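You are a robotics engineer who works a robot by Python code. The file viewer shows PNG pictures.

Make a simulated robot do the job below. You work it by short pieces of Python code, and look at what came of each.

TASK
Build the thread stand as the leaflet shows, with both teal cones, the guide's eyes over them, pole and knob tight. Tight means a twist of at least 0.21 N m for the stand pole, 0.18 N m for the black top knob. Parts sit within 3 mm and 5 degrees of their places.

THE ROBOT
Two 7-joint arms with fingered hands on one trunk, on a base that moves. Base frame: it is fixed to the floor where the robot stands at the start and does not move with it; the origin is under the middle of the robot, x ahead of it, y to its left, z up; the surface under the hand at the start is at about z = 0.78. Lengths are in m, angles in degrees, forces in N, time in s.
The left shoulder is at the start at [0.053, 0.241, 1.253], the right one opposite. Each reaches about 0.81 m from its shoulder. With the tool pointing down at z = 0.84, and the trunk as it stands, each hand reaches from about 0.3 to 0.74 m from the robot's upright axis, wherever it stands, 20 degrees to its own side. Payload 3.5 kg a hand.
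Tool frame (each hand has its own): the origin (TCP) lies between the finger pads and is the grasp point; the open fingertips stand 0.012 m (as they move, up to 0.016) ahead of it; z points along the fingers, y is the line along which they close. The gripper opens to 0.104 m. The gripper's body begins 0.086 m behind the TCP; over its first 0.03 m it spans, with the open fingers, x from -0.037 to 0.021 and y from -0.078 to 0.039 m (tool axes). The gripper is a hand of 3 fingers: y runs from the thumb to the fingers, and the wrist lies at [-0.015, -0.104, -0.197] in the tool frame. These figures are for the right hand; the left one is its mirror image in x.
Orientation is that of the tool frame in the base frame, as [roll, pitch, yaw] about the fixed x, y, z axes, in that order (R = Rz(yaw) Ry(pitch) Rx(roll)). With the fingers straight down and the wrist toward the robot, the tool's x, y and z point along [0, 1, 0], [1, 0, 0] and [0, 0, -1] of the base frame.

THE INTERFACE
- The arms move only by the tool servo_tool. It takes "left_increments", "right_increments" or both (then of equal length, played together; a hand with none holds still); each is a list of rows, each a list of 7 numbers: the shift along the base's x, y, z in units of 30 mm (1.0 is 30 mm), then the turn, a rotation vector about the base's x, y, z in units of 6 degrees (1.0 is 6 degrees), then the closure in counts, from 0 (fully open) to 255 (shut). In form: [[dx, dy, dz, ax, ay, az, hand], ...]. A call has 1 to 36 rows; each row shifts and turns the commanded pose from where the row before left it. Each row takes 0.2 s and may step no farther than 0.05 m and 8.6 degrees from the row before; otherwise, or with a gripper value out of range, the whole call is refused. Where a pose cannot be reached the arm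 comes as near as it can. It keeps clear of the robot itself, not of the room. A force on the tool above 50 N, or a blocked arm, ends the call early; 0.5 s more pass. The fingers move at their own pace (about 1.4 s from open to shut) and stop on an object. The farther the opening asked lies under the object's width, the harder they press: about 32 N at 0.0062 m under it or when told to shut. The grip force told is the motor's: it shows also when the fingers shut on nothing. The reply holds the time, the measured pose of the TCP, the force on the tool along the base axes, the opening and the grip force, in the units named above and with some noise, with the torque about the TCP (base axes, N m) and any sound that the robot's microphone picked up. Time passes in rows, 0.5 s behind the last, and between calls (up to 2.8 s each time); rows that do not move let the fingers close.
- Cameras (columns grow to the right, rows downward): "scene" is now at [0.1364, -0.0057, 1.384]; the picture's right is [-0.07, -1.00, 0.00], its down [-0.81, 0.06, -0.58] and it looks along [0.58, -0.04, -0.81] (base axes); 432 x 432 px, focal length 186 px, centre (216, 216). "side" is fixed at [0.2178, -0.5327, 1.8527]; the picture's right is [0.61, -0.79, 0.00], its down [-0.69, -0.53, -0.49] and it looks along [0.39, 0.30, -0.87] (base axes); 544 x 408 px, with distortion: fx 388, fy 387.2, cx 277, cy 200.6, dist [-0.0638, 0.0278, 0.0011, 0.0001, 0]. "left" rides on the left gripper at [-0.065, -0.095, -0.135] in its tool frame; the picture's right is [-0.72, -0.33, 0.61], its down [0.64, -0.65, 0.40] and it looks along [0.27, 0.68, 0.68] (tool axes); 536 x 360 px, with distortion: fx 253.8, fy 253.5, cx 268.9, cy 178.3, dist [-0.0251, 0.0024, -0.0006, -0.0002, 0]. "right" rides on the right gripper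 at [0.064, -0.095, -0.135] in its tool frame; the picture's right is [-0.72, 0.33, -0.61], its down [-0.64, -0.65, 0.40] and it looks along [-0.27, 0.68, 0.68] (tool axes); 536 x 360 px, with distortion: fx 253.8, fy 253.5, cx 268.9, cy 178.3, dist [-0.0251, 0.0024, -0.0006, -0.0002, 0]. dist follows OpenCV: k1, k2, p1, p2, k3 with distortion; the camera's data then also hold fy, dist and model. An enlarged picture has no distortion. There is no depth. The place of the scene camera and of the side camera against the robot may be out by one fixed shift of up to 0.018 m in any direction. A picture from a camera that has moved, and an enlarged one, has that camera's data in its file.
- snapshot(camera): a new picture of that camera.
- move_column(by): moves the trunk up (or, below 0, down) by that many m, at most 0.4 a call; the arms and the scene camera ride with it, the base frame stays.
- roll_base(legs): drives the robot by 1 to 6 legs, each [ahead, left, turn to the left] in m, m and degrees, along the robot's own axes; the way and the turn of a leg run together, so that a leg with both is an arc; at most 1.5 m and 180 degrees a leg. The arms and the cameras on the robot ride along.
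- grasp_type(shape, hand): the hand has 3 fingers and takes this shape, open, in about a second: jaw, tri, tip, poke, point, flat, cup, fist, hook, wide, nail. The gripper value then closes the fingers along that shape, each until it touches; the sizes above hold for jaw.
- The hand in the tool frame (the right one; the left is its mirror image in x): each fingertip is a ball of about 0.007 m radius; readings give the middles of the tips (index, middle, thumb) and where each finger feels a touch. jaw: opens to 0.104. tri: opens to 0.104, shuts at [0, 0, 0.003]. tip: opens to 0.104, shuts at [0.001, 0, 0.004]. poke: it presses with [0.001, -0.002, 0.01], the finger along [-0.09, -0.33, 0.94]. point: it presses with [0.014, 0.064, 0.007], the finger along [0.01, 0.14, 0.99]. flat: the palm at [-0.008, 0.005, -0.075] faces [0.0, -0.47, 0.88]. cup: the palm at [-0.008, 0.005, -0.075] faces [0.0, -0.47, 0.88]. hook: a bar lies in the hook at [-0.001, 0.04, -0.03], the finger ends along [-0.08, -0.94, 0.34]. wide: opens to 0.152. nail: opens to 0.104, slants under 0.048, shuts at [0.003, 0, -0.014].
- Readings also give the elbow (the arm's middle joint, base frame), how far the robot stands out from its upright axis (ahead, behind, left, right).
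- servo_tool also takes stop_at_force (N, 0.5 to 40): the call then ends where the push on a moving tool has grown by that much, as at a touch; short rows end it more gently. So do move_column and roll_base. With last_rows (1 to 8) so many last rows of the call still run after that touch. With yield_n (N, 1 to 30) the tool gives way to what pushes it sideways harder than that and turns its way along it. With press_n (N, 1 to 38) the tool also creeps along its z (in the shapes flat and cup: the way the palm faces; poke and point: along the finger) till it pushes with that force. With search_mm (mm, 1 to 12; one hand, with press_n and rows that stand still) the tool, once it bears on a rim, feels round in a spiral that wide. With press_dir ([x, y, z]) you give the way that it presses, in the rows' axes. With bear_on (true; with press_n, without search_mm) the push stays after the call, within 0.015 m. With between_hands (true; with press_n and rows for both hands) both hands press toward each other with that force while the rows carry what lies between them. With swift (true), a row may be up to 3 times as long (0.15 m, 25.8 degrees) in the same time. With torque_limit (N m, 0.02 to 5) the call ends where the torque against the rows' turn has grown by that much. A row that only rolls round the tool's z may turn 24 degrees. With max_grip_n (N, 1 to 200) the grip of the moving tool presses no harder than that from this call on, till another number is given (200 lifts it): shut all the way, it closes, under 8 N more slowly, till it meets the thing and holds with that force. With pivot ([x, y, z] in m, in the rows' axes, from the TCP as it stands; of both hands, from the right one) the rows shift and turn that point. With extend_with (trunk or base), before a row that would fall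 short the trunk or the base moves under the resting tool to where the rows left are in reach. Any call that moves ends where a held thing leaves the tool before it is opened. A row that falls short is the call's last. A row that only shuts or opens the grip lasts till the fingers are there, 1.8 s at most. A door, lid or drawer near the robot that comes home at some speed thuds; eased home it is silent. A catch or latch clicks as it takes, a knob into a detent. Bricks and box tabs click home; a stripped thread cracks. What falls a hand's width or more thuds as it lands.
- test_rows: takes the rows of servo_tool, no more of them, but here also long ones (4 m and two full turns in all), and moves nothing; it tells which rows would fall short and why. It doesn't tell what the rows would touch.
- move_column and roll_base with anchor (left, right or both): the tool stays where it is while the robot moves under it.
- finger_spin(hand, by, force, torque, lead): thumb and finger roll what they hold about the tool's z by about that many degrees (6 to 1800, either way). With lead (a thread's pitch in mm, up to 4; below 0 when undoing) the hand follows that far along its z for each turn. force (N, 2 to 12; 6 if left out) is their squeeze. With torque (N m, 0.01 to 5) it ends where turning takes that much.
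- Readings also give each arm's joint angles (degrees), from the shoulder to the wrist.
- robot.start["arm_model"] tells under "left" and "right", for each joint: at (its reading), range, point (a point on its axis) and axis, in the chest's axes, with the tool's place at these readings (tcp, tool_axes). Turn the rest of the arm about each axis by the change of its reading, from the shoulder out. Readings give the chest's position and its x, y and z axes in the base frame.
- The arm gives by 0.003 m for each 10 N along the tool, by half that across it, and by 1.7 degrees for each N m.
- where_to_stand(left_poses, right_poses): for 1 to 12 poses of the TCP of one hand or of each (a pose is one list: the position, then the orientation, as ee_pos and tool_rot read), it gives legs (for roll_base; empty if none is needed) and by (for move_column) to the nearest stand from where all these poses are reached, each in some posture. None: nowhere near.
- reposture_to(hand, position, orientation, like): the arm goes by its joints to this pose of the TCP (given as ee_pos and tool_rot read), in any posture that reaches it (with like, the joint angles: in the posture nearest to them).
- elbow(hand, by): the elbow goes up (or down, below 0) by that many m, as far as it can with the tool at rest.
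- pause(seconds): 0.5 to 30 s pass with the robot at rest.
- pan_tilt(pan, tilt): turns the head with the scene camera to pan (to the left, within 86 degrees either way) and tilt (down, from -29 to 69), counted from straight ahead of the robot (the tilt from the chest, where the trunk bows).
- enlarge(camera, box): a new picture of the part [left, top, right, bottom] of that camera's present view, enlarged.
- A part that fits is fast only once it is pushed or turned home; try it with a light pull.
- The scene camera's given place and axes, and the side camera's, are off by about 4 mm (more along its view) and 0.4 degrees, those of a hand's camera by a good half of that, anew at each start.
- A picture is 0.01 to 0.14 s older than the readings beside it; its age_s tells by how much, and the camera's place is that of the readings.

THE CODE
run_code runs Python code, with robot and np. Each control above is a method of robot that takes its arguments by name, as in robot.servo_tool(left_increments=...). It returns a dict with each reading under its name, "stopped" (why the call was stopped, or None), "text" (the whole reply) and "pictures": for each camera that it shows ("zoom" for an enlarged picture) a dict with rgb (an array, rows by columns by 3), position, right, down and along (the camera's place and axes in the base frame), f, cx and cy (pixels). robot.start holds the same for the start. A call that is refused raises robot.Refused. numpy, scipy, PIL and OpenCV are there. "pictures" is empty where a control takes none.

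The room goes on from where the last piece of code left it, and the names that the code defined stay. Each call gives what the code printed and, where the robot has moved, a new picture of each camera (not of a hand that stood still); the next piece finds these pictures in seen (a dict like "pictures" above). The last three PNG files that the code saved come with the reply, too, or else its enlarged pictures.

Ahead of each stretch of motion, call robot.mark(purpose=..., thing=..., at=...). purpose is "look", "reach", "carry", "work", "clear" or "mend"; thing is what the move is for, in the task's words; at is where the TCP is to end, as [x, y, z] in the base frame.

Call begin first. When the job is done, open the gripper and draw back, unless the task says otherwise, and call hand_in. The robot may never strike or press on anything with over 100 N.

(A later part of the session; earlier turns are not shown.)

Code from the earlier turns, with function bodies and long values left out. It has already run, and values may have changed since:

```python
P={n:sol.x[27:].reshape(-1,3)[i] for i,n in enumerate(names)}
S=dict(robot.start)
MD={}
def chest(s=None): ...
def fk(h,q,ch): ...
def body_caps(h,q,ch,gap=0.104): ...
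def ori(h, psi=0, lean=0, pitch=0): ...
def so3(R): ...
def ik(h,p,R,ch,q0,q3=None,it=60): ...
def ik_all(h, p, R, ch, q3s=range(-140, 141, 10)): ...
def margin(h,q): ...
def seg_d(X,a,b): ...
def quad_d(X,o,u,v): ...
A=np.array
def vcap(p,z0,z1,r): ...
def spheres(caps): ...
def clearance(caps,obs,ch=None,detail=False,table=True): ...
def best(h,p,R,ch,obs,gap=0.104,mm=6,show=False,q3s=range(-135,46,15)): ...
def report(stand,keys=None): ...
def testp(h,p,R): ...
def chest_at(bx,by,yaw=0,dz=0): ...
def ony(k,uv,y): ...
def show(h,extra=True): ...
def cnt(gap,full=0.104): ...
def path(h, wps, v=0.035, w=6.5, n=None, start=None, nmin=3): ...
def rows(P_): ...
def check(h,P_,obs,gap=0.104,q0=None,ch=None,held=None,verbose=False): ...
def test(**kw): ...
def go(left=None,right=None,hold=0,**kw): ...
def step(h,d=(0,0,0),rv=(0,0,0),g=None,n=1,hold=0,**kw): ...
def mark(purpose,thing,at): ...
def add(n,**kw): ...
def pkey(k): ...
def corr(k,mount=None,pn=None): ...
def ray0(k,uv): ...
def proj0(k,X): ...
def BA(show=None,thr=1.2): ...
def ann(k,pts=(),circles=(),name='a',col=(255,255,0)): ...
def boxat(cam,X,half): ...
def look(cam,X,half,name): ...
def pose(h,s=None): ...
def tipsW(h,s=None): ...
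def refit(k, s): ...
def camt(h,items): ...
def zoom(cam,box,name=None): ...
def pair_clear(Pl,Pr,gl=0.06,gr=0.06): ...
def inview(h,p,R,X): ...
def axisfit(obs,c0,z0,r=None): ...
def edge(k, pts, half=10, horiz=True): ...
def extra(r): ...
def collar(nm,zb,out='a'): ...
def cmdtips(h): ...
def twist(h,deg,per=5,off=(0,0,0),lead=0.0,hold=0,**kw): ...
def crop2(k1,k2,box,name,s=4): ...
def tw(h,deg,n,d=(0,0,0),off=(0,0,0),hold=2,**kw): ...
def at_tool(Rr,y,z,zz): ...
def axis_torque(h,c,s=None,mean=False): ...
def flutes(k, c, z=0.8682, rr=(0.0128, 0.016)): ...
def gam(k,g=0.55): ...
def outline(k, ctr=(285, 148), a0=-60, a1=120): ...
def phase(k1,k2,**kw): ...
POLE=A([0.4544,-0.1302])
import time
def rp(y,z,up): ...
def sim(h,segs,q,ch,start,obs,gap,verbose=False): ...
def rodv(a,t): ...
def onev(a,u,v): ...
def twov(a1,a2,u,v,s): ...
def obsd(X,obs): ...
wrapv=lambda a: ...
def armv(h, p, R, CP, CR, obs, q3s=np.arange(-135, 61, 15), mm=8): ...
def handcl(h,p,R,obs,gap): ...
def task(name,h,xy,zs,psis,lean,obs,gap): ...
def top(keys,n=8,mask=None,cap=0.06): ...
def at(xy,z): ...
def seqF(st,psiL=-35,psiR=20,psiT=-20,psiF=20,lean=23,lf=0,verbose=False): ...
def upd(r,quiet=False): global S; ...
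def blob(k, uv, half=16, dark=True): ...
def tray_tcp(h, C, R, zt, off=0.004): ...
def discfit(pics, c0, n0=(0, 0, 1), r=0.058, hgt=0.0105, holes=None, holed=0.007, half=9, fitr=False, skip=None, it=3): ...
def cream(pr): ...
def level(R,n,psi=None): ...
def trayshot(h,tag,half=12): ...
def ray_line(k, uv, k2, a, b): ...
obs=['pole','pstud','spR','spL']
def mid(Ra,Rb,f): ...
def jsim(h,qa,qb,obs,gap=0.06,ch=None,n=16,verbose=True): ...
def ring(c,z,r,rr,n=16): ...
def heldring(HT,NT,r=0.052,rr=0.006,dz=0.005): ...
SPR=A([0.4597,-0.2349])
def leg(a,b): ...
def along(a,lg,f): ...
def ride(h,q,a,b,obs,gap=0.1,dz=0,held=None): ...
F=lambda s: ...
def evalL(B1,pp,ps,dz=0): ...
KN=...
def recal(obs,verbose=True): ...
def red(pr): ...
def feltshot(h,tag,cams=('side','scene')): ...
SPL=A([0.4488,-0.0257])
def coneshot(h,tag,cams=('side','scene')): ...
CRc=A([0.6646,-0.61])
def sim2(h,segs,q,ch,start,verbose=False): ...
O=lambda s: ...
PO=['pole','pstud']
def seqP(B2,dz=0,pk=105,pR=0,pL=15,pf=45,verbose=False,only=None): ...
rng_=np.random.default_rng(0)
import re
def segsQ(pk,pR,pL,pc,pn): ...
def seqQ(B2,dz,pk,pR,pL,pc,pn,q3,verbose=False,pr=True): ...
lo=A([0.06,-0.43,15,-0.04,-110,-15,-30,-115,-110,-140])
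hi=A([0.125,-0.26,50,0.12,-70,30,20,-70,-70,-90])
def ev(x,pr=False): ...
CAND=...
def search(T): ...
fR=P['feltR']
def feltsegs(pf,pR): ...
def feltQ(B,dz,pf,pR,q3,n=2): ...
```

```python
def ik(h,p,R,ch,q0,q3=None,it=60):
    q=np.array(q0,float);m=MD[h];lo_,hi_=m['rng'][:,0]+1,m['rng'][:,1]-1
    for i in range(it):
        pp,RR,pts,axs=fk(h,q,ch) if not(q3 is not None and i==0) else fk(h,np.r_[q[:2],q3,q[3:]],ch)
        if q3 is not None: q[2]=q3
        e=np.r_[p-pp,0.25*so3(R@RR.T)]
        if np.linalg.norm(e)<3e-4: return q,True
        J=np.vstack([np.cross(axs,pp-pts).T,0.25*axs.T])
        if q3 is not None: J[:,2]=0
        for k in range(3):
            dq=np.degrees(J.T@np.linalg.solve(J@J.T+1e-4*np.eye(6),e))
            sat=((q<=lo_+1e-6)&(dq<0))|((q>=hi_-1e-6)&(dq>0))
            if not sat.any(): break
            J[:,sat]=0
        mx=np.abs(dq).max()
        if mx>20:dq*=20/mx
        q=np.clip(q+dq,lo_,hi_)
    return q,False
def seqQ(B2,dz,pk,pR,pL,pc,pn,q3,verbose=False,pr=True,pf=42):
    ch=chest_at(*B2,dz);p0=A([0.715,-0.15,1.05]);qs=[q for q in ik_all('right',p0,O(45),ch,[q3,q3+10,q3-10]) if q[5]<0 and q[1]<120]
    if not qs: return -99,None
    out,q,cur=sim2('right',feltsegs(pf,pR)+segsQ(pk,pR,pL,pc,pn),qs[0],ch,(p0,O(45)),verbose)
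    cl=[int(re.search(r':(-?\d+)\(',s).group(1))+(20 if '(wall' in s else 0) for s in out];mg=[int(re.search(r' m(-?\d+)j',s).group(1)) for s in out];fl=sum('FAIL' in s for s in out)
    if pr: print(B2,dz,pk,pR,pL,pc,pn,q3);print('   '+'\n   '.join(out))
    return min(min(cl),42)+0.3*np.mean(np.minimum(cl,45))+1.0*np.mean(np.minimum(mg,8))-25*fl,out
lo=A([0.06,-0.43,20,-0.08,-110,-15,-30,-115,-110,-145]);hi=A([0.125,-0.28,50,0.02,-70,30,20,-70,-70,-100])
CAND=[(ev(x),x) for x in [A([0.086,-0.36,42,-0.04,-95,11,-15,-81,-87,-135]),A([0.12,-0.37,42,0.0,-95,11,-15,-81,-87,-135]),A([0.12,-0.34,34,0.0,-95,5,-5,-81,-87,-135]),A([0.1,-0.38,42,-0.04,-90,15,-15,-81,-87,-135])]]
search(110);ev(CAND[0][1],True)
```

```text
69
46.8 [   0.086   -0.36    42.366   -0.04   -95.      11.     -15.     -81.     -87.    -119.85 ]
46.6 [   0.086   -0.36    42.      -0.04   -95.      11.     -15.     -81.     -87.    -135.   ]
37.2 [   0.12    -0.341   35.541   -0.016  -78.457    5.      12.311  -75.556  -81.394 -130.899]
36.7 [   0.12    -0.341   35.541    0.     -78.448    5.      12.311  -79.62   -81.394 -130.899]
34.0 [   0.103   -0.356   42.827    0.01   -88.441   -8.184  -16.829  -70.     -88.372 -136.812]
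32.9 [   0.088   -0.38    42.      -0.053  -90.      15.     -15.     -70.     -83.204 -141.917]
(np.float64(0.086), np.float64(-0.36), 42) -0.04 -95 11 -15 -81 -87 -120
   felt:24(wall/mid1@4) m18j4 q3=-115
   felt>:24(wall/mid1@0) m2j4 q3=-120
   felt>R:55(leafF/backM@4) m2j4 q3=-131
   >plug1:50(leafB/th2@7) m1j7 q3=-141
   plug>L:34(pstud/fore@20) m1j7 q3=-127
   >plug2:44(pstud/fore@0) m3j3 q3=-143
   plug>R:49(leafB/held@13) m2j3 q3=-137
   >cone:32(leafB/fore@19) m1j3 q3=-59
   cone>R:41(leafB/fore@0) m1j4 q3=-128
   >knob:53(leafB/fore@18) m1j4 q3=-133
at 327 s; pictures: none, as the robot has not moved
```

```python
def seqQ(B2,dz,pk,pR,pL,pc,pn,q3,verbose=False,pr=True):
    ch=chest_at(*B2,dz);p0,R0_=A([0.60,-0.22,1.05]),O(30);qs=[q for q in ik_all('right',p0,R0_,ch,[q3,q3+10,q3-10]) if q[5]<0 and q[1]<120]
    if not qs: return -99,None
    out,q,cur=sim2('right',[('felt>',[(at((0.53,-0.23),1.03),O(pR+8)),(at(SPR,0.985),O(pR))],PO,0.1,None)]+segsQ(pk,pR,pL,pc,pn),qs[0],ch,(p0,R0_),verbose)
    cl=[int(re.search(r':(-?\d+)\(',s).group(1)) for s in out];mg=[int(re.search(r' m(-?\d+)j',s).group(1)) for s in out];fl=sum('FAIL' in s for s in out)
    if pr: print(B2,dz,pk,pR,pL,pc,pn,q3);print('   '+'\n   '.join(out))
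    return min(min(cl),42)+0.3*np.mean(np.minimum(cl,45))+1.5*np.mean(np.minimum(mg,8))-25*fl,out
lo=A([0.06,-0.43,20,0,-110,-15,-30,-115,-110,-145]);hi=A([0.125,-0.28,50,0.001,-70,30,20,-70,-70,-100])
CAND=[(ev(x),x) for x in [A([0.086,-0.36,42,0,-97,11,-15,-81,-87,-130]),A([0.085,-0.375,38,0,-92,11,-10,-85,-87,-130]),A([0.10,-0.36,33,0,-92,11,-5,-90,-87,-130]),A([0.075,-0.385,42,0,-90,15,-15,-81,-87,-125])]]
search(110);ev(CAND[0][1],True)
```

```text
147
59.9 [   0.074   -0.324   39.799    0.001  -94.686    2.516  -28.568 -103.119  -97.742 -140.111]
59.7 [   0.079   -0.353   42.       0.     -94.492    1.552  -21.672  -86.152  -87.355 -136.51 ]
59.6 [   0.079   -0.353   42.       0.     -94.492    1.552  -21.672  -85.234  -87.355 -136.51 ]
59.6 [   0.074   -0.344   40.667    0.    -101.031    2.516  -30.     -98.685  -97.742 -137.305]
59.4 [   0.071   -0.353   42.       0.     -86.02     1.552  -23.687  -83.425  -87.355 -138.324]
59.4 [   0.079   -0.344   40.667    0.     -98.069    2.764  -27.047  -98.685  -97.742 -137.305]
(np.float64(0.074), np.float64(-0.324), 40) 0.0 -95 3 -29 -103 -98 -140
   felt>:58(leafB/th2@0) m3j4 q3=-131
   felt>R:52(leafF/backM@4) m4j4 q3=-139
   >plug1:51(leafB/mid2@4) m3j4 q3=-138
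   plug>L:42(pstud/fore@19) m6j7 q3=-128
   >plug2:51(pstud/fore@0) m6j3 q3=-139
   plug>R:48(leafB/held@12) m2j4 q3=-140
   >cone:43(leafB/th2@7) m1j3 q3=-146
   cone>R:44(leafF/held@19) m1j3 q3=-132
   >knob:44(leafB/elbow@19) m2j4 q3=-129
at 327 s; pictures: none, as the robot has not moved
```

```python
Bn=tuple(S['robot x, y, heading']);B15=(0.10,-0.25,38);B2=(0.080,-0.36,41.5)
ride('right',A(S['right_joint angles']),Bn,B15,obs);ride('left',A(S['left_joint angles']),Bn,B15,obs,held=[([0,0,0],[0,0,0.05],0.033)])
lg=leg(Bn,B15);print([np.round(along(Bn,lg,f),3) for f in(0.25,0.5,0.75)])
mark('reach','right felt',at(fR,0.802))
r=upd(robot.roll_base(legs=[lg]));print(r['text'])
```

```text
right ride [-0.039 -0.324 58.5  ] ((0.079, 'leafB', 'th2'), np.float64(0.1)) ends [ 0.682 -0.05   1.133] psi 51.0
left ride [-0.039 -0.324 58.5  ] ((0.11, 'table', 'held'), np.float64(0.0)) ends [0.252 0.339 0.978] psi 29.0
[array([ 0.062, -0.014, -5.875]), array([ 0.054, -0.095,  8.75 ]), array([ 0.067, -0.175, 23.375])]
t: 330.6
left_ee_pos: [0.254, 0.3328, 0.9785]
left_tool_rot: [-179.8, -0.2, 119.2]
left_contact_force: [0.0, -0.8, -1.1]
left_ft_torque: [-0.05, 0.0, 0.01]
left_finger_gap: 0.0511
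left_grasp_force: 18.0
left_shape: wide
left_fingertips: [[-0.0066, 0.0358, 0.0045], [0.0117, 0.0338, 0.005], [-0.0008, -0.0295, 0.003]]
left_touch: [[-0.0058, 0.03, 0.0049], [0.0112, 0.0305, 0.0051], [-0.0005, -0.0249, 0.0029]]
left_joint angles: [86.4, 77.3, -94.8, 110.5, 63.0, -45.9, 34.5]
left_elbow: [-0.1122, 0.245, 1.2333]
right_ee_pos: [0.6869, -0.0523, 1.1341]
right_tool_rot: [-179.9, 0.1, 141.3]
right_contact_force: [0.0, 0.2, 0.6]
right_ft_torque: [-0.02, 0.0, -0.02]
right_finger_gap: 0.1044
right_grasp_force: 0.1
right_shape: wide
right_fingertips: [[0.0058, 0.059, 0.0027], [-0.0106, 0.0586, 0.0036], [0.0, -0.06, 0.0025]]
right_joint angles: [108.3, 44.0, -94.1, 92.9, 76.6, -65.2, 40.4]
right_elbow: [0.5929, -0.4201, 1.3027]
trunk travel left (down, up): [-0.349, 0.405]
robot x, y, heading: [0.1033, -0.2588, 38.6]
stands out: [0.665, 0.24, 0.593, 0.497]
chest position: [0.1292, -0.2402, 1.2552]
chest axes: [[0.7789, 0.6204, -0.0916], [-0.623, 0.7822, 0.0002], [0.0717, 0.0569, 0.9958]]
head pan, tilt: [-3.9, 54.4]
at 331 s; pictures: scene, right, left, side
```

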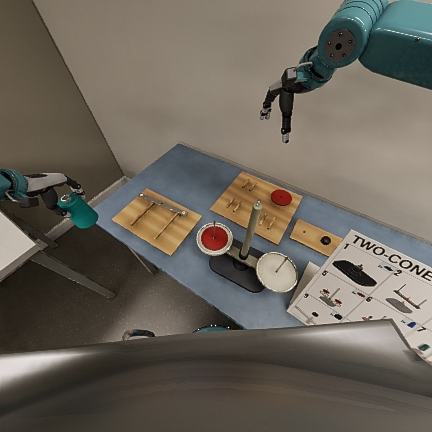

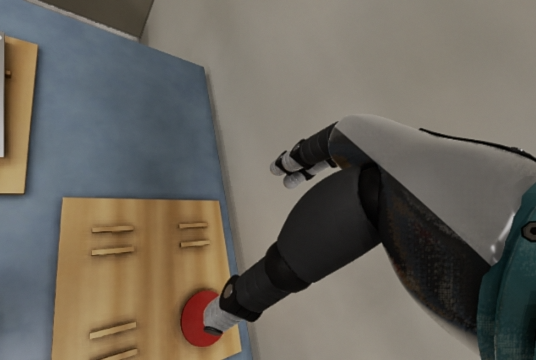

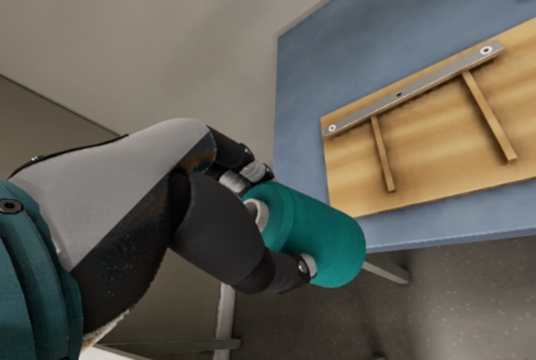

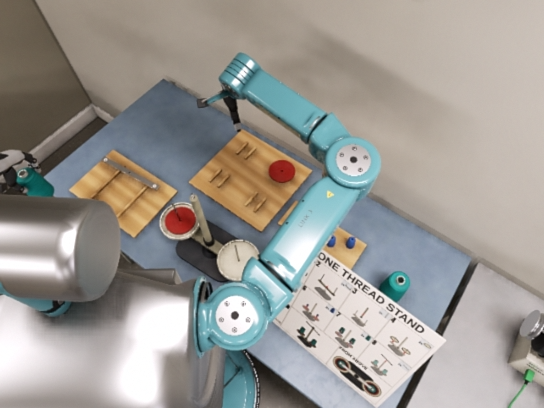

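```python
ks,b,n=coneshot('left','c4',cams=('scene',))
look('right',fR+[-0.05,0.05,0],0.2,'r_g1');ann('r_g1',KN,name='c')
RF=O(42);tf=at(fR,0.822)+0.0025*RF[:,0]-0.002*RF[:,1]
Pr=path('right',[(A([0.765,-0.11,0.93]),RF,80),(tf,RF,82)],v=0.035)
q=check('right',Pr,obs,gap=0.104,verbose=True)
P2=path('right',[(tf-[0,0,0.02],RF,82)],start=Pr[-1][:2]);check('right',P2,obs,q0=q);print(clearance(body_caps('right',q,chest(),0.1),obs,chest(),True));test(right=Pr+P2[1:])
```

```text
0 [ 0.691 -0.057  1.125] True (0.132, 'wall', 'mid1') [107.  45. -95.  93.  76. -64.  41.] [ 0.594 -0.422  1.301]
1 [ 0.702 -0.065  1.102] True (0.122, 'wall', 'mid1') [105.  46. -96.  93.  74. -62.  41.] [ 0.595 -0.429  1.29 ]
2 [ 0.714 -0.074  1.071] True (0.108, 'wall', 'mid1') [102.  47. -97.  93.  71. -59.  42.] [ 0.596 -0.435  1.277]
3 [ 0.726 -0.083  1.041] True (0.095, 'wall', 'mid1') [ 99.  48. -98.  92.  68. -55.  43.] [ 0.596 -0.439  1.264]
4 [ 0.738 -0.092  1.01 ] True (0.083, 'wall', 'mid1') [  96.   49. -100.   90.   65.  -52.   44.] [ 0.596 -0.441  1.251]
5 [ 0.749 -0.099  0.979] True (0.072, 'wall', 'mid1') [  93.   49. -101.   87.   63.  -48.   45.] [ 0.596 -0.441  1.238]
6 [ 0.759 -0.106  0.948] True (0.061, 'wall', 'mid1') [  89.   48. -102.   83.   61.  -44.   47.] [ 0.595 -0.438  1.225]
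7 [ 0.769 -0.113  0.916] True (0.051, 'wall', 'mid1') [  86.   47. -102.   79.   59.  -40.   47.] [ 0.594 -0.433  1.21 ]
8 [ 0.778 -0.118  0.884] True (0.042, 'wall', 'mid1') [  82.   45. -103.   73.   59.  -36.   45.] [ 0.592 -0.426  1.195]
9 [ 0.787 -0.123  0.852] True (0.033, 'wall', 'mid1') [  79.   42. -104.   67.   61.  -31.   42.] [ 0.588 -0.415  1.178]
10 [ 0.792 -0.127  0.829] True (0.028, 'wall', 'mid1') [  76.   40. -104.   61.   63.  -27.   39.] [ 0.584 -0.406  1.166]
11 [ 0.794 -0.128  0.822] True (0.026, 'wall', 'mid1') [  75.   39. -104.   59.   64.  -26.   38.] [ 0.583 -0.402  1.161]
rows 12 min clearance ((0.026, 'wall', 'mid1'), 11, True) ik fails [] end q [  75.   39. -104.   59.   64.  -26.   38.] elbow [ 0.583 -0.402  1.161]
rows 3 min clearance ((0.026, 'wall', 'mid1'), 0, True) ik fails [] end q [  73.   37. -104.   54.   66.  -23.   36.] elbow [ 0.578 -0.393  1.149]
[(0.027, 'wall', 'mid1'), (0.061, 'leafB', 'elbow'), (0.061, 'leafF', 'elbow'), (0.078, 'table', 'th1')]
every row is in reach
at 331 s; pictures: scene, side, a.png, b.png, c.png
```

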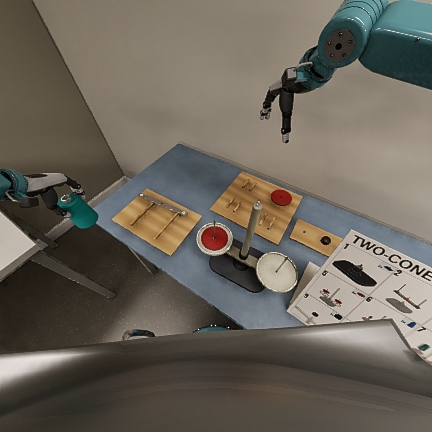

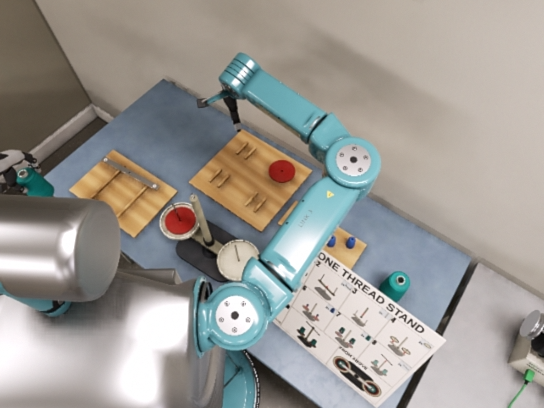

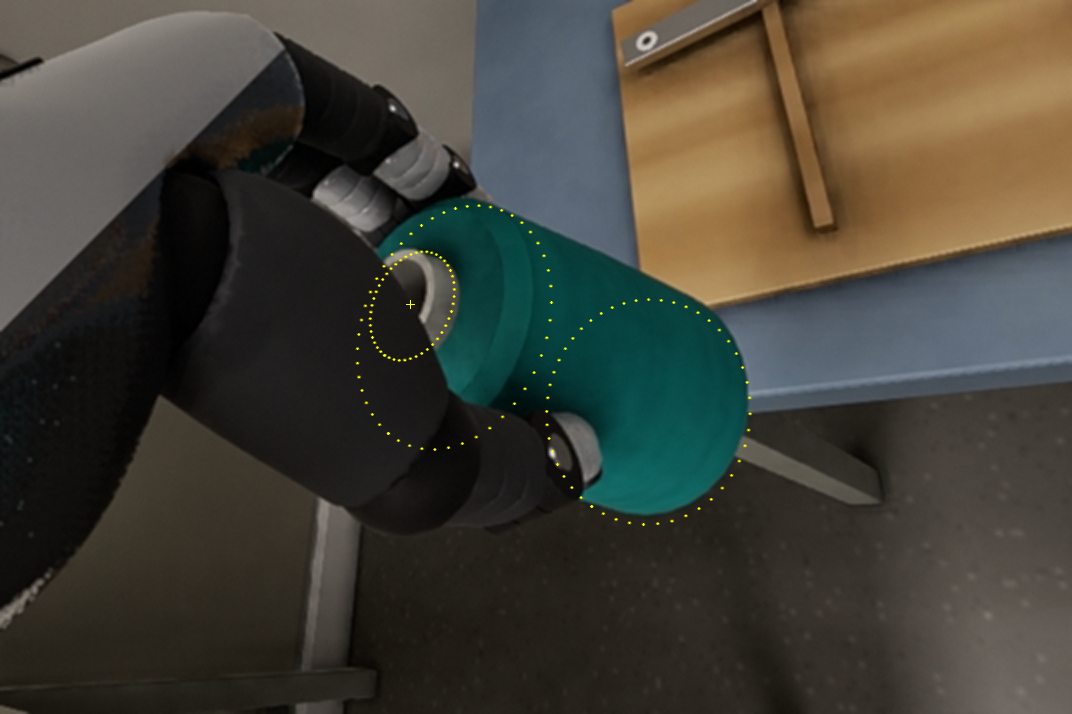

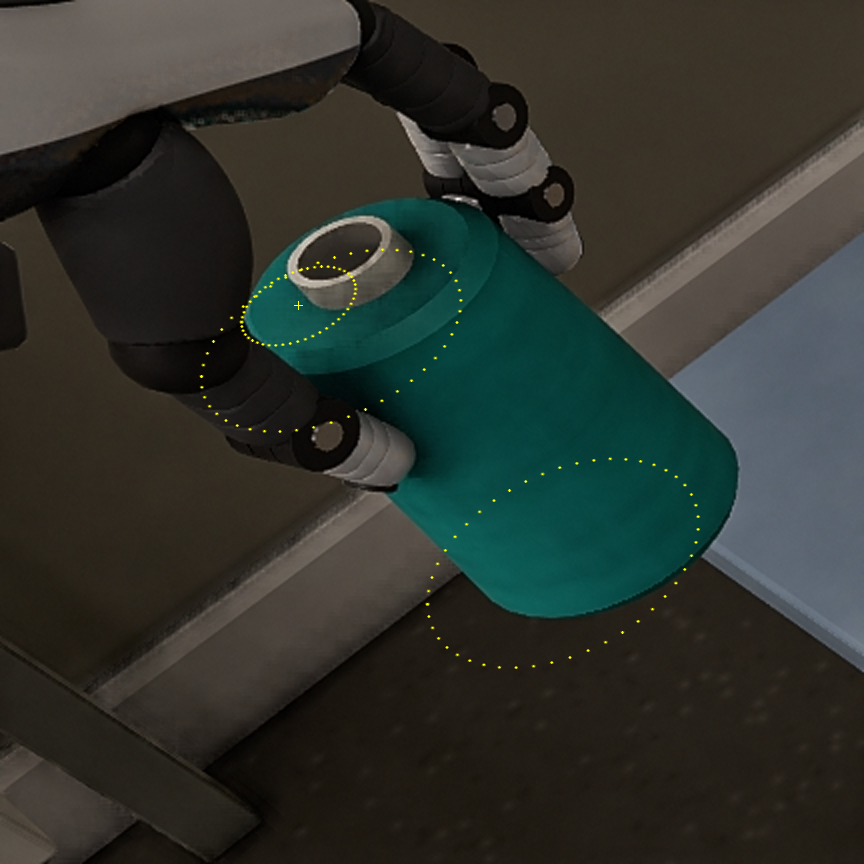

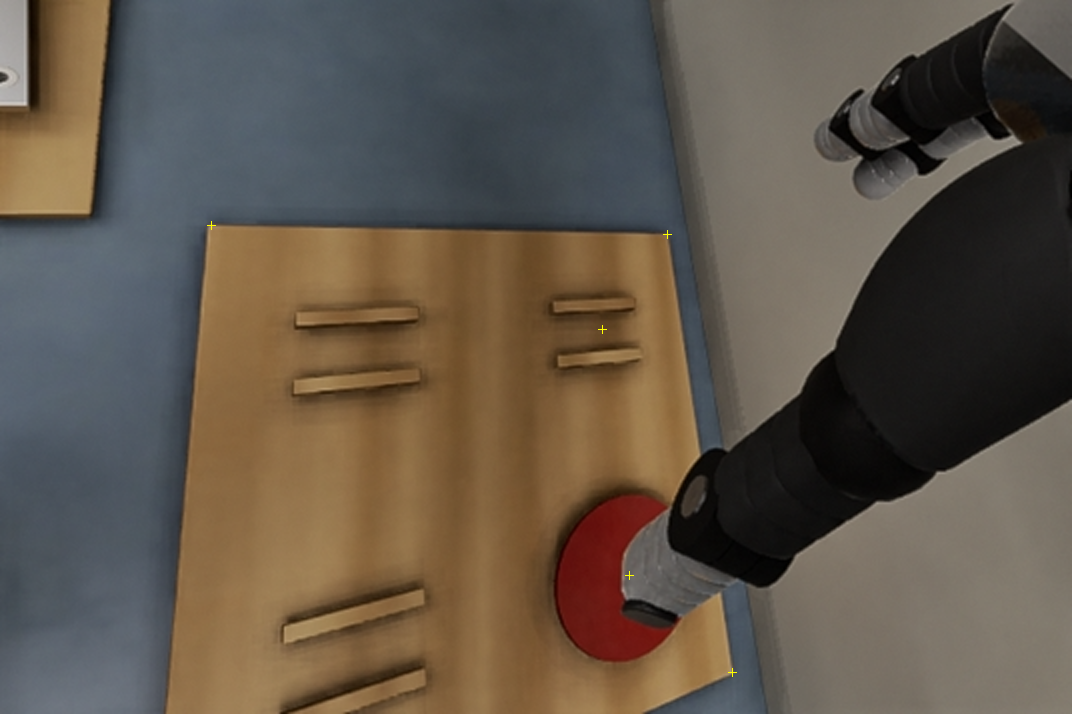

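```python
tf=at(A([0.7978,-0.1278]),0.803)+0.001*RF[:,0]-0.002*RF[:,1]
Pr=path('right',[(A([0.765,-0.11,0.93]),RF,80),(tf+[-0.001,0,0.03],RF,80),(tf,RF,82)],v=0.033)
r=go(right=Pr)
p,R=pose('right');print(p,[t.round(4) for t in tipsW('right')])
FEAT=red;cF=at(fR,0.802);look('right',cF,0.075,'r_g2');look('side',cF,0.06,'s_g2')
c,n=discfit(['r_g2','s_g2'],cF,r=0.0436,hgt=0.005,holes={'r_g2':blob('r_g2',proj0('r_g2',cF),40)},holed=0.0005)
print(((c-p)@R).round(4))
for k,nm in zip(['r_g2','s_g2'],'ab'): ann(k,[c]+tipsW('right'),[(c,0.0436,n)],name=nm)
```

```text
right p [0.7949, -0.1272, 0.8025] rot [179.8, 0.1, 132.0] F [0.2, 0.4, -0.5] T [0.0, -0.02, -0.02] gap 0.0982 grip 0.0
   q [72.8, 37.0, -103.4, 54.4, 65.8, -23.7, 35.7] elbow [0.5796, -0.3936, 1.1473] tips [[0.0055, 0.0572, 0.0032], [-0.0106, 0.0586, 0.0036], [0.0002, -0.059, 0.0024]] chest [0.1293, -0.24, 1.2549] t 333.7
  * left_touch : [[-0.0047, 0.0315, 0.0051], [0.0118, 0.03, 0.004], [-0.001, -0.0246, 0.0031]]
  * right joints allow a turn about the tool's z of : [70.0, 0.0]
[ 0.7953 -0.1277  0.8029] [array([ 0.8341, -0.0854,  0.7998]), array([ 0.8459, -0.0964,  0.7995]), array([ 0.7513, -0.167 ,  0.8004])]
c [ 0.7969 -0.1277  0.803 ] tilt x,y deg [-0.4  0.1] r 0.0436 n {'r_g2': 41, 's_g2': 29} med res 0.67
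[-0.001   0.0012 -0.0001]
at 334 s; pictures: scene, right, side, a.png, b.png
```

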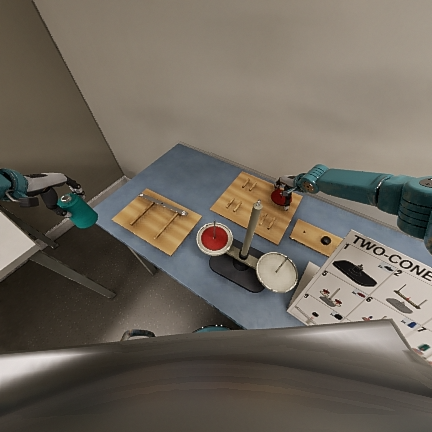

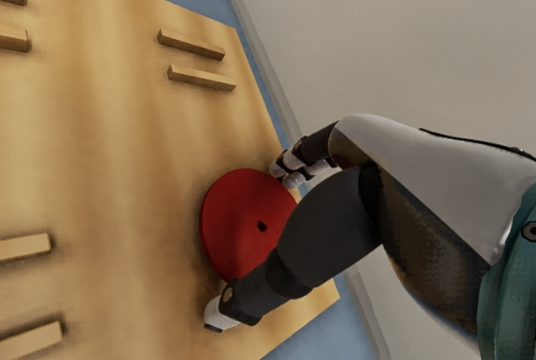

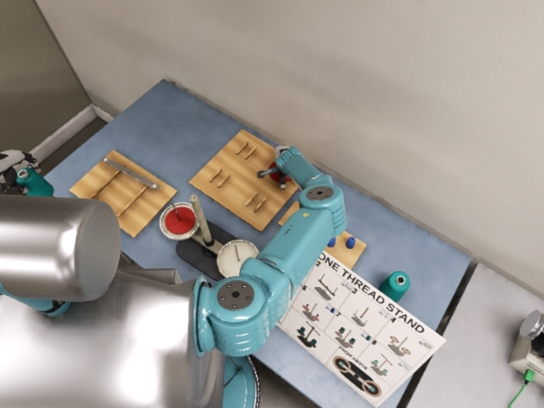

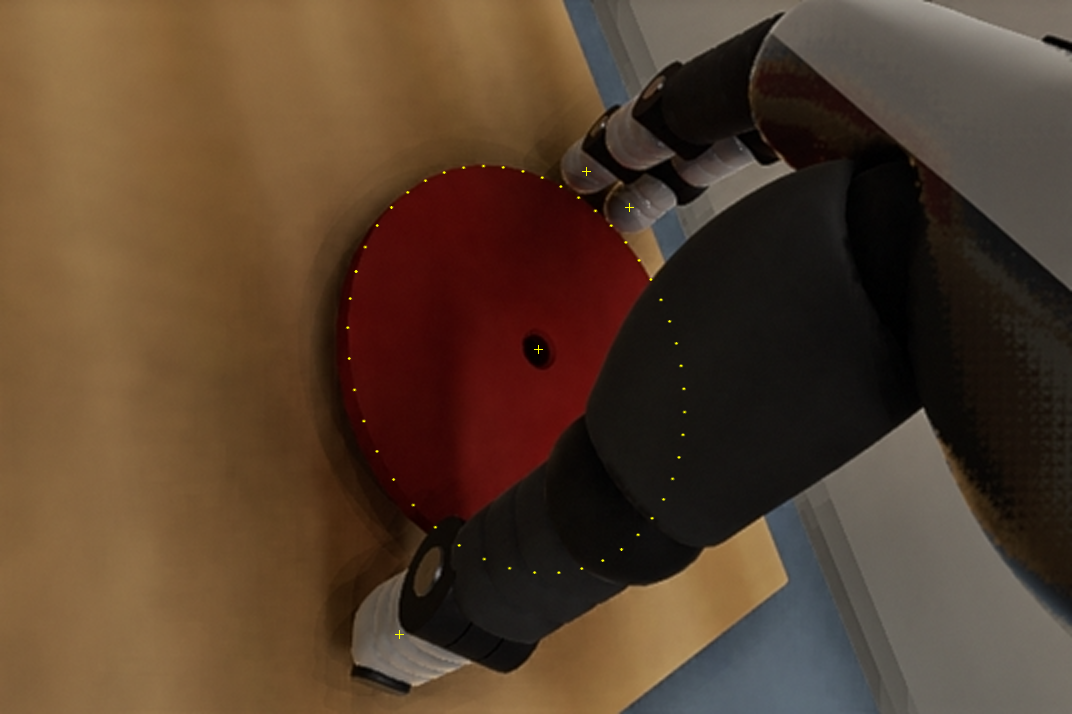

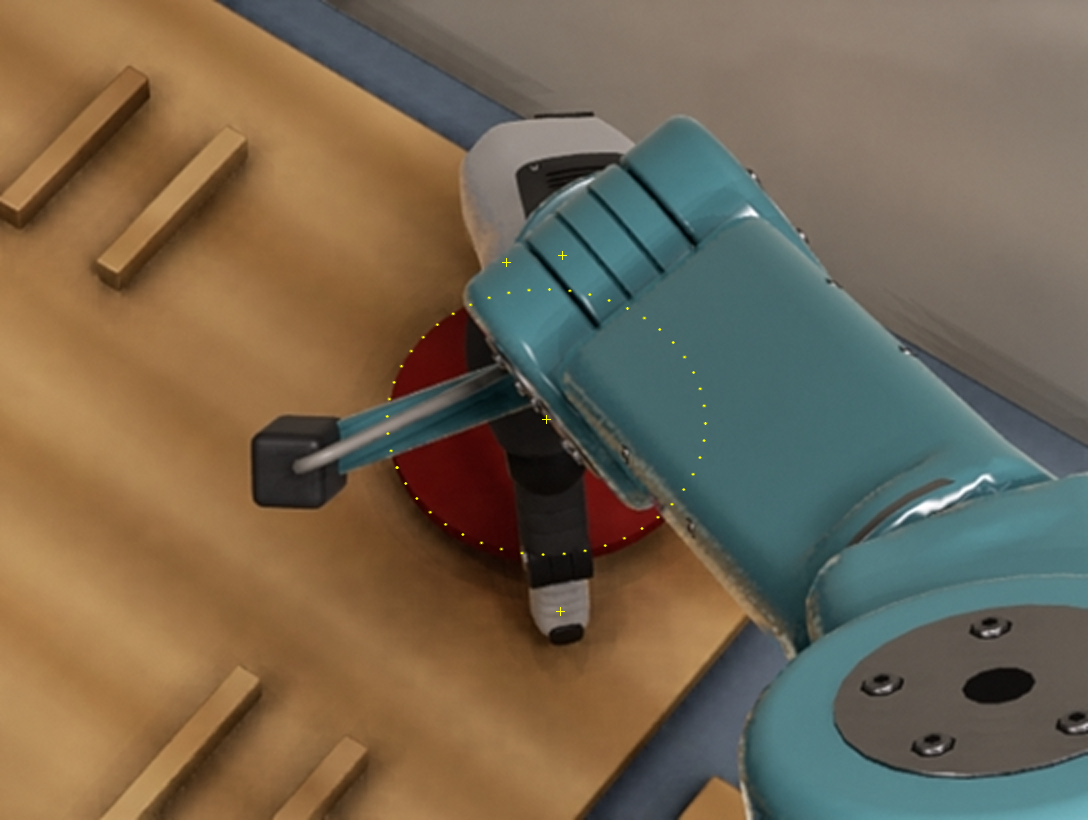

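```python
p,R=pose('right');print(p,tipsW('right'))
mark('reach','felt (right)',p)
r=step('right',g=135,n=1,max_grip_n=7);extra(r)
p,R=pose('right');print(tipsW('right'))
```

```text
[ 0.7953 -0.1277  0.8029] [array([ 0.8341, -0.0854,  0.7998]), array([ 0.8459, -0.0964,  0.7995]), array([ 0.7513, -0.167 ,  0.8004])]
right p [0.7947, -0.1276, 0.8025] rot [179.8, 0.1, 132.0] F [-0.2, -0.8, 0.1] T [0.0, 0.03, 0.0] gap 0.0788 grip 6.9
   q [72.8, 37.1, -103.4, 54.6, 65.5, -23.8, 36.0] elbow [0.5796, -0.3936, 1.1473] tips [[0.0058, 0.0473, 0.0035], [-0.0112, 0.0478, 0.0037], [-0.0002, -0.0487, 0.0037]] chest [0.1293, -0.24, 1.2548] t 335.1
  * left_mean force : [0.15, -0.04, -1.45]
  * left_touch : [[-0.004, 0.0305, 0.0058], [0.0121, 0.0295, 0.004], [0.0, -0.0252, 0.0027]]
  * right_mean force : [-0.17, -0.05, -0.08]
  * right_touch : [[0.0056, 0.0424, 0.0046], [-0.0095, 0.0427, 0.0036], [0.0006, -0.0432, 0.0033]]
  * right joints allow a turn about the tool's z of : [70.0, 0.0]
  * left_mean force : [0.15, -0.04, -1.45]
  * left_touch : [[-0.004, 0.0305, 0.0058], [0.0121, 0.0295, 0.004], [0.0, -0.0252, 0.0027]]
  * right_mean force : [-0.17, -0.05, -0.08]
  * right_touch : [[0.0056, 0.0424, 0.0046], [-0.0095, 0.0427, 0.0036], [0.0006, -0.0432, 0.0033]]
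  * right joints allow a turn about the tool's z of : [70.0, 0.0]
[array([ 0.8264, -0.0922,  0.7994]), array([ 0.8381, -0.1046,  0.7992]), array([ 0.759 , -0.1609,  0.799 ])]
at 335 s; pictures: scene, right, side
```

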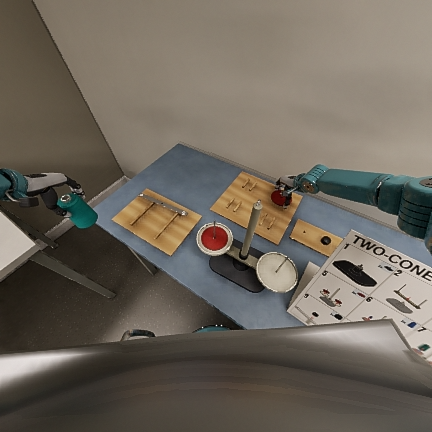

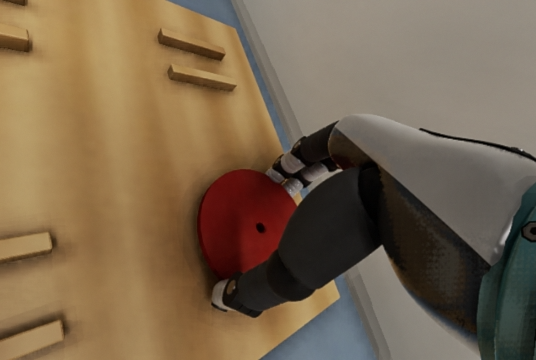

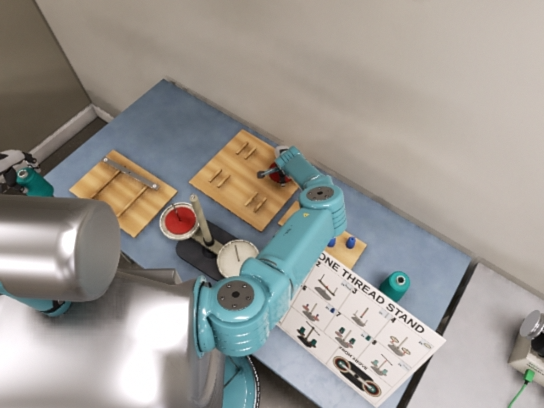

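```python
Bn=(0.1034,-0.259,38.7)
p,R=pose('right');HT=(A([0.7969,-0.1277,0.803])-p)@R;HT[1]=-0.0003;NT=A([0,0,1.])@R;print(HT,NT)
hr=heldring(HT,NT,r=0.04,rr=0.004,dz=-0.002)
for tgt,ps in [((0.66,-0.15,1.05),30),((0.64,-0.16,1.05),27),((0.68,-0.15,1.05),32)]:
    Pr=path('right',[(p+[0,0,0.025],None,None),(at((0.76,-0.13),0.92),O(40),None),(A(tgt),O(ps),None)],v=0.035)
    q=check('right',Pr,obs,held=hr)
    ride('right',q,Bn,B2,obs,held=hr)
ride('left',A(S['left_joint angles'],float),Bn,B2,obs)
```

```text
[-0.0009 -0.0003 -0.0002] [-0.0019  0.002  -1.    ]
rows 11 min clearance ((0.022, 'table', 'held'), 0, True) ik fails [] end q [100.  59. -96. 119.  55. -74.  74.] elbow [ 0.587 -0.495  1.263]
right ride [-0.083 -0.062  2.8  ] ((0.056, 'leafB', 'th2'), np.float64(1.0)) ends [ 0.626 -0.223  1.05 ] psi 33.0
rows 11 min clearance ((0.023, 'table', 'held'), 0, True) ik fails [] end q [ 99.  60. -96. 124.  54. -79.  80.] elbow [ 0.586 -0.499  1.263]
right ride [-0.083 -0.062  2.8  ] ((0.042, 'leafB', 'th2'), np.float64(1.0)) ends [ 0.607 -0.234  1.05 ] psi 30.0
rows 10 min clearance ((0.023, 'table', 'held'), 0, True) ik fails [] end q [100.  60. -97. 114.  57. -70.  68.] elbow [ 0.586 -0.497  1.264]
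right ride [-0.083 -0.062  2.8  ] ((0.066, 'leafB', 'th2'), np.float64(1.0)) ends [ 0.646 -0.222  1.05 ] psi 35.0
left ride [-0.083 -0.062  2.8  ] ((0.244, 'table', 'th1'), np.float64(0.0)) ends [0.196 0.237 0.979] psi 32.0
at 335 s; pictures: none, as the robot has not moved
```

```python
p,R=pose('right')
Pr=path('right',[(p+[0,0,0.025],None,None),(at((0.765,-0.13),0.92),O(40),None),(A((0.68,-0.15,1.05)),O(32),None)],v=0.028)
mark('carry','felt (right)',at(SPR,0.894))
r=go(right=Pr)
FEAT=red
p,R=pose('right');c=p+R@HT
k='r_fr1';look('right',c,0.075,k)
hs={k:blob(k,proj0(k,c),50)}
look('side',c,0.06,'s_fr1')
c2,n2=discfit([k,'s_fr1'],c,R@NT,r=0.0436,hgt=0.005,holes=hs,holed=0.0005,half=12)
ann(k,[c2],[(c2,0.0436,n2)],name='a');ann('s_fr1',[c2],[(c2,0.0436,n2)],name='b')
print('in tool',((c2-p)@R).round(4),(n2@R).round(3))
```

```text
right p [0.6813, -0.1508, 1.0515] rot [180.0, -0.2, 122.0] F [-0.2, 0.2, -0.1] T [0.01, -0.01, 0.0] gap 0.0788 grip 7.0
   q [98.9, 60.1, -95.5, 114.2, 57.0, -70.3, 67.5] elbow [0.588, -0.4971, 1.264] tips [[0.0058, 0.0473, 0.0035], [-0.0112, 0.0478, 0.0037], [-0.0002, -0.0487, 0.0037]] chest [0.1292, -0.2402, 1.2548] t 337.9
  * left_touch : [[-0.0051, 0.0297, 0.0049], [0.0106, 0.0301, 0.0039], [0.0004, -0.0244, 0.003]]
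  * right_touch : [[0.0058, 0.0424, 0.0039], [-0.0108, 0.0436, 0.0043], [0.0006, -0.0427, 0.0031]]
  * right joints allow a turn about the tool's z of : [150.0, -190.0]
c [ 0.6826 -0.1523  1.0503] tilt x,y deg [0.7 1.4] r 0.0436 n {'r_fr1': 40, 's_fr1': 29} med res 0.55
in tool [-0.0005  0.0006  0.0004] [ 0.017  0.022 -1.   ]
at 338 s; pictures: scene, right, side, a.png, b.png
```

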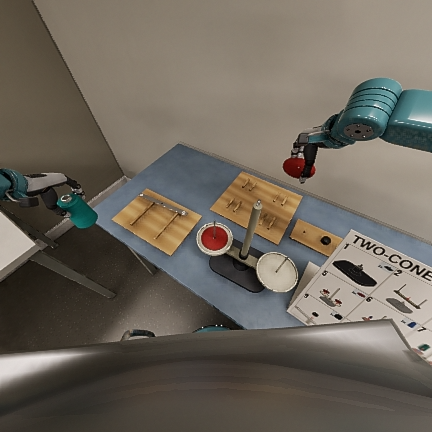

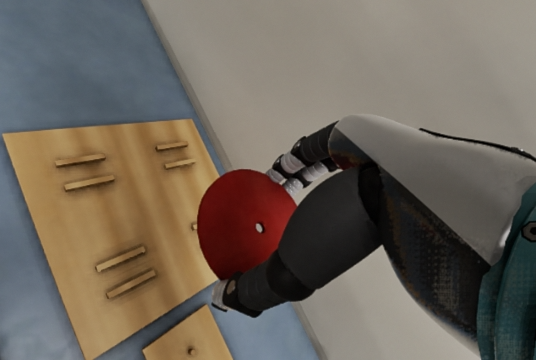

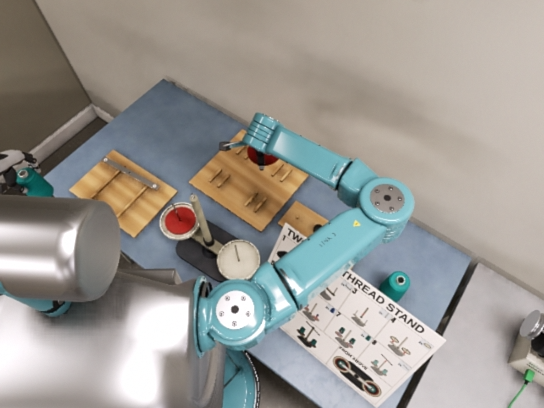

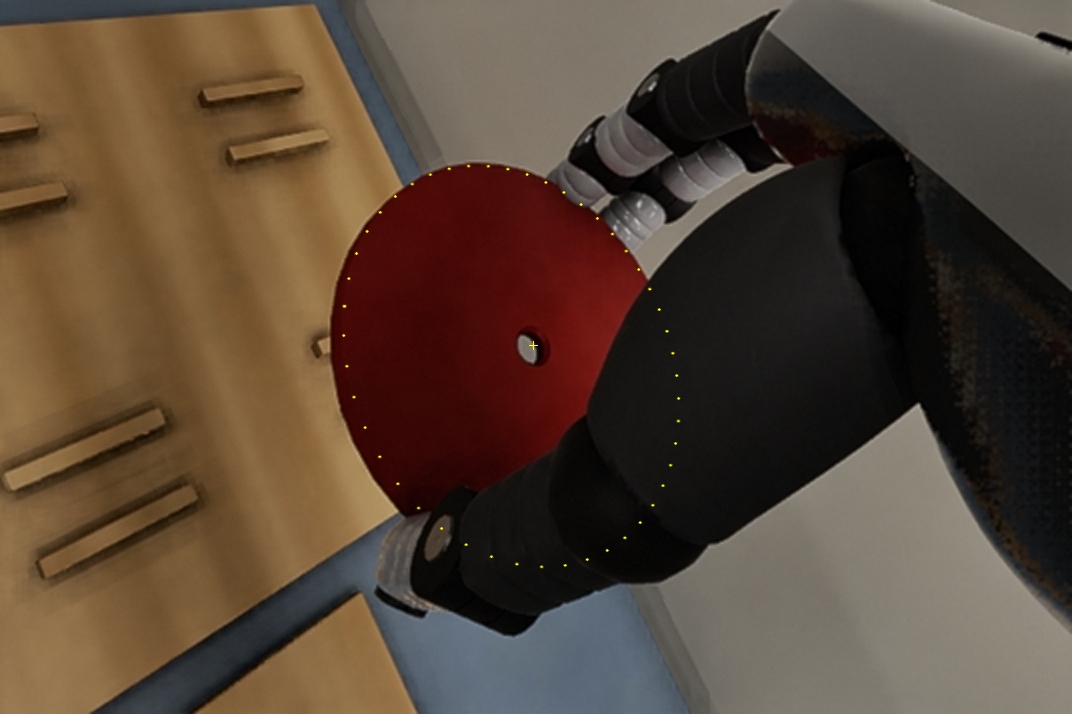

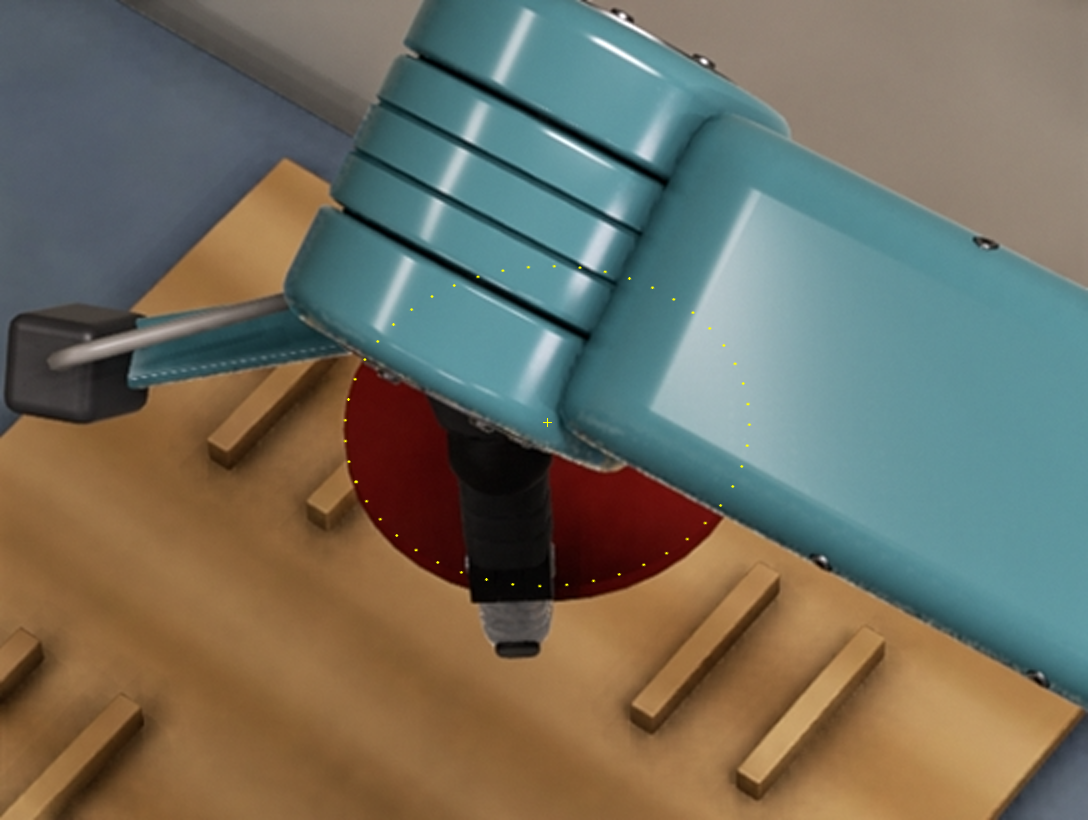

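```python
HT=A([-0.0005,0.0006,0.0004]);NT=A([0.01,0.013,-1]);NT/=np.linalg.norm(NT)
print(S['stands out'])
lg=leg(Bn,B2);print(lg)
r=upd(robot.roll_base(legs=[lg]));print(r['text'][:400]);show('right');show('left');print(S['robot x, y, heading'])
Bn=tuple(S['robot x, y, heading'])
p,R=pose('right');ch=chest()
for q in ik_all('right',p,R,ch,[-95,-110,-120,-130,-135,-140]):
    if q[5]<0 and q[1]<120: print(q.round(0),fk('right',q,ch)[2][3].round(3))
```

```text
[0.593, 0.24, 0.593, 0.554]
[-0.08296390274260747, -0.06219075687165052, 2.799999999999997]
t: 339.6
left_ee_pos: [0.1969, 0.2413, 0.9776]
left_tool_rot: [-179.8, -0.2, 122.4]
left_contact_force: [0.3, 0.0, -1.5]
left_ft_torque: [-0.02, -0.02, 0.02]
left_finger_gap: 0.0516
left_grasp_force: 18.0
left_shape: wide
left_fingertips: [[-0.0051, 0.0358, 0.0051], [0.0109, 0.034, 0.0043], [-0.001, -0.0297, 0.0025]]
left_touch: [[-0.0058, 0.0305, 0.0048], [0.0107, 0.0304, 0.0035], [-0.001, -0.025
right p [0.6521, -0.2165, 1.0499] rot [-180.0, -0.1, 125.1] F [-0.7, -0.2, -0.3] T [-0.03, -0.03, -0.02] gap 0.0788 grip 6.6
   q [99.0, 60.0, -95.5, 114.1, 57.1, -70.3, 67.4] elbow [0.5724, -0.5711, 1.2601] tips [[0.0058, 0.0473, 0.0035], [-0.0112, 0.0478, 0.0037], [-0.0002, -0.0487, 0.0037]] chest [0.1037, -0.3362, 1.2541] t 339.6
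left p [0.1969, 0.2413, 0.9776] rot [-179.8, -0.2, 122.4] F [0.3, 0.0, -1.5] T [-0.02, -0.02, 0.02] gap 0.0516 grip 18.0
   q [86.5, 77.4, -94.7, 110.5, 63.0, -45.9, 34.5] elbow [-0.1623, 0.1325, 1.2345] tips [[-0.0051, 0.0358, 0.0051], [0.0109, 0.034, 0.0043], [-0.001, -0.0297, 0.0025]] chest [0.1037, -0.3362, 1.2541] t 339.6
[0.0796, -0.3604, 41.7]
[ 99.  60. -95. 114.  57. -71.  67.] [ 0.574 -0.569  1.26 ]
[ 111.   59. -110.  114.   59.  -65.   71.] [ 0.572 -0.566  1.291]
[ 119.   57. -120.  114.   61.  -60.   74.] [ 0.57  -0.562  1.313]
[ 126.   54. -130.  114.   63.  -55.   77.] [ 0.565 -0.555  1.337]
[ 130.   52. -135.  114.   63.  -53.   79.] [ 0.561 -0.55   1.35 ]
[ 133.   49. -140.  114.   64.  -50.   81.] [ 0.557 -0.544  1.364]
at 340 s; pictures: scene, right, left, side
```

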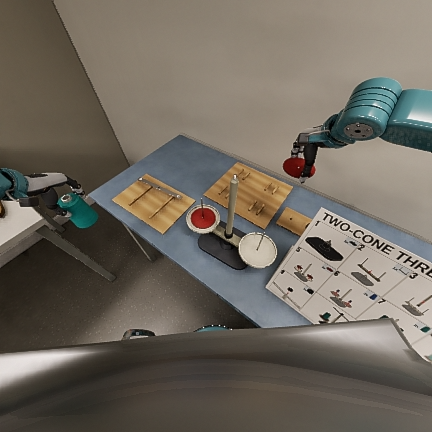

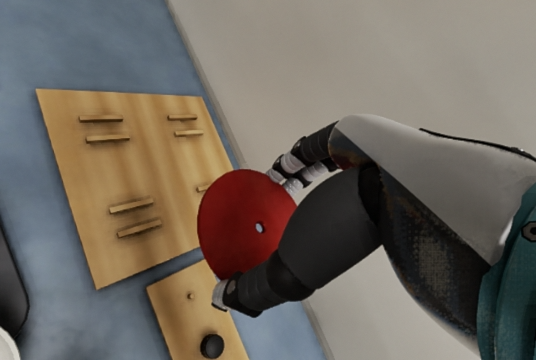

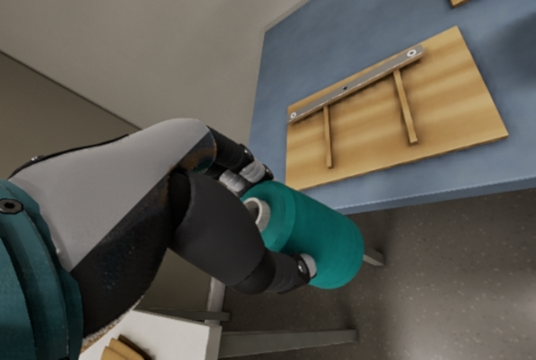

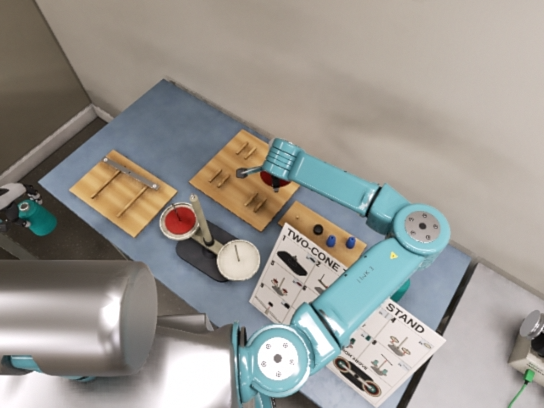

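```python
look('scene',at(POLE,0.98),0.19,'h_c1');ann('h_c1',[at(POLE,1.1145),at(SPL,0.966),at(SPR,0.966),at(SPL,0.866),at(SPR,0.862)],name='a')
look('scene',A([0.72,-0.05,0.787]),0.24,'h_c2');ann('h_c2',[P[k] for k in('b1FR','b1FL','b1NL','b1NR','b3NL','b3FL')],name='b')
look('scene',A([0.43,0.24,0.787]),0.22,'h_c3');ann('h_c3',[P[k] for k in('b2FR','b2FL','b2NL','b2NR','gC','gL','gR')],name='c')
for k,Xs in(('h_c1',[at(POLE,1.1145),at(SPL,0.966),at(SPR,0.966)]),('h_c2',[P[k] for k in('b1FR','b1FL','b1NL','b1NR','b3NL','b3FL')]),('h_c3',[P[k] for k in('b2FR','b2FL','b2NL','b2NR','gC','gL','gR')])):
    print(k,[proj0(k,X).round(0).tolist() for X in Xs])
```

```text
h_c1 [[459.0, 207.0], [248.0, 354.0], [645.0, 572.0]]
h_c2 [[799.0, 403.0], [355.0, 201.0], [80.0, 464.0], [565.0, 743.0], [660.0, 693.0], [742.0, 564.0]]
h_c3 [[787.0, 437.0], [377.0, 211.0], [86.0, 431.0], [513.0, 721.0], [481.0, 325.0], [329.0, 256.0], [642.0, 400.0]]
at 340 s; pictures: a.png, b.png, c.png
```

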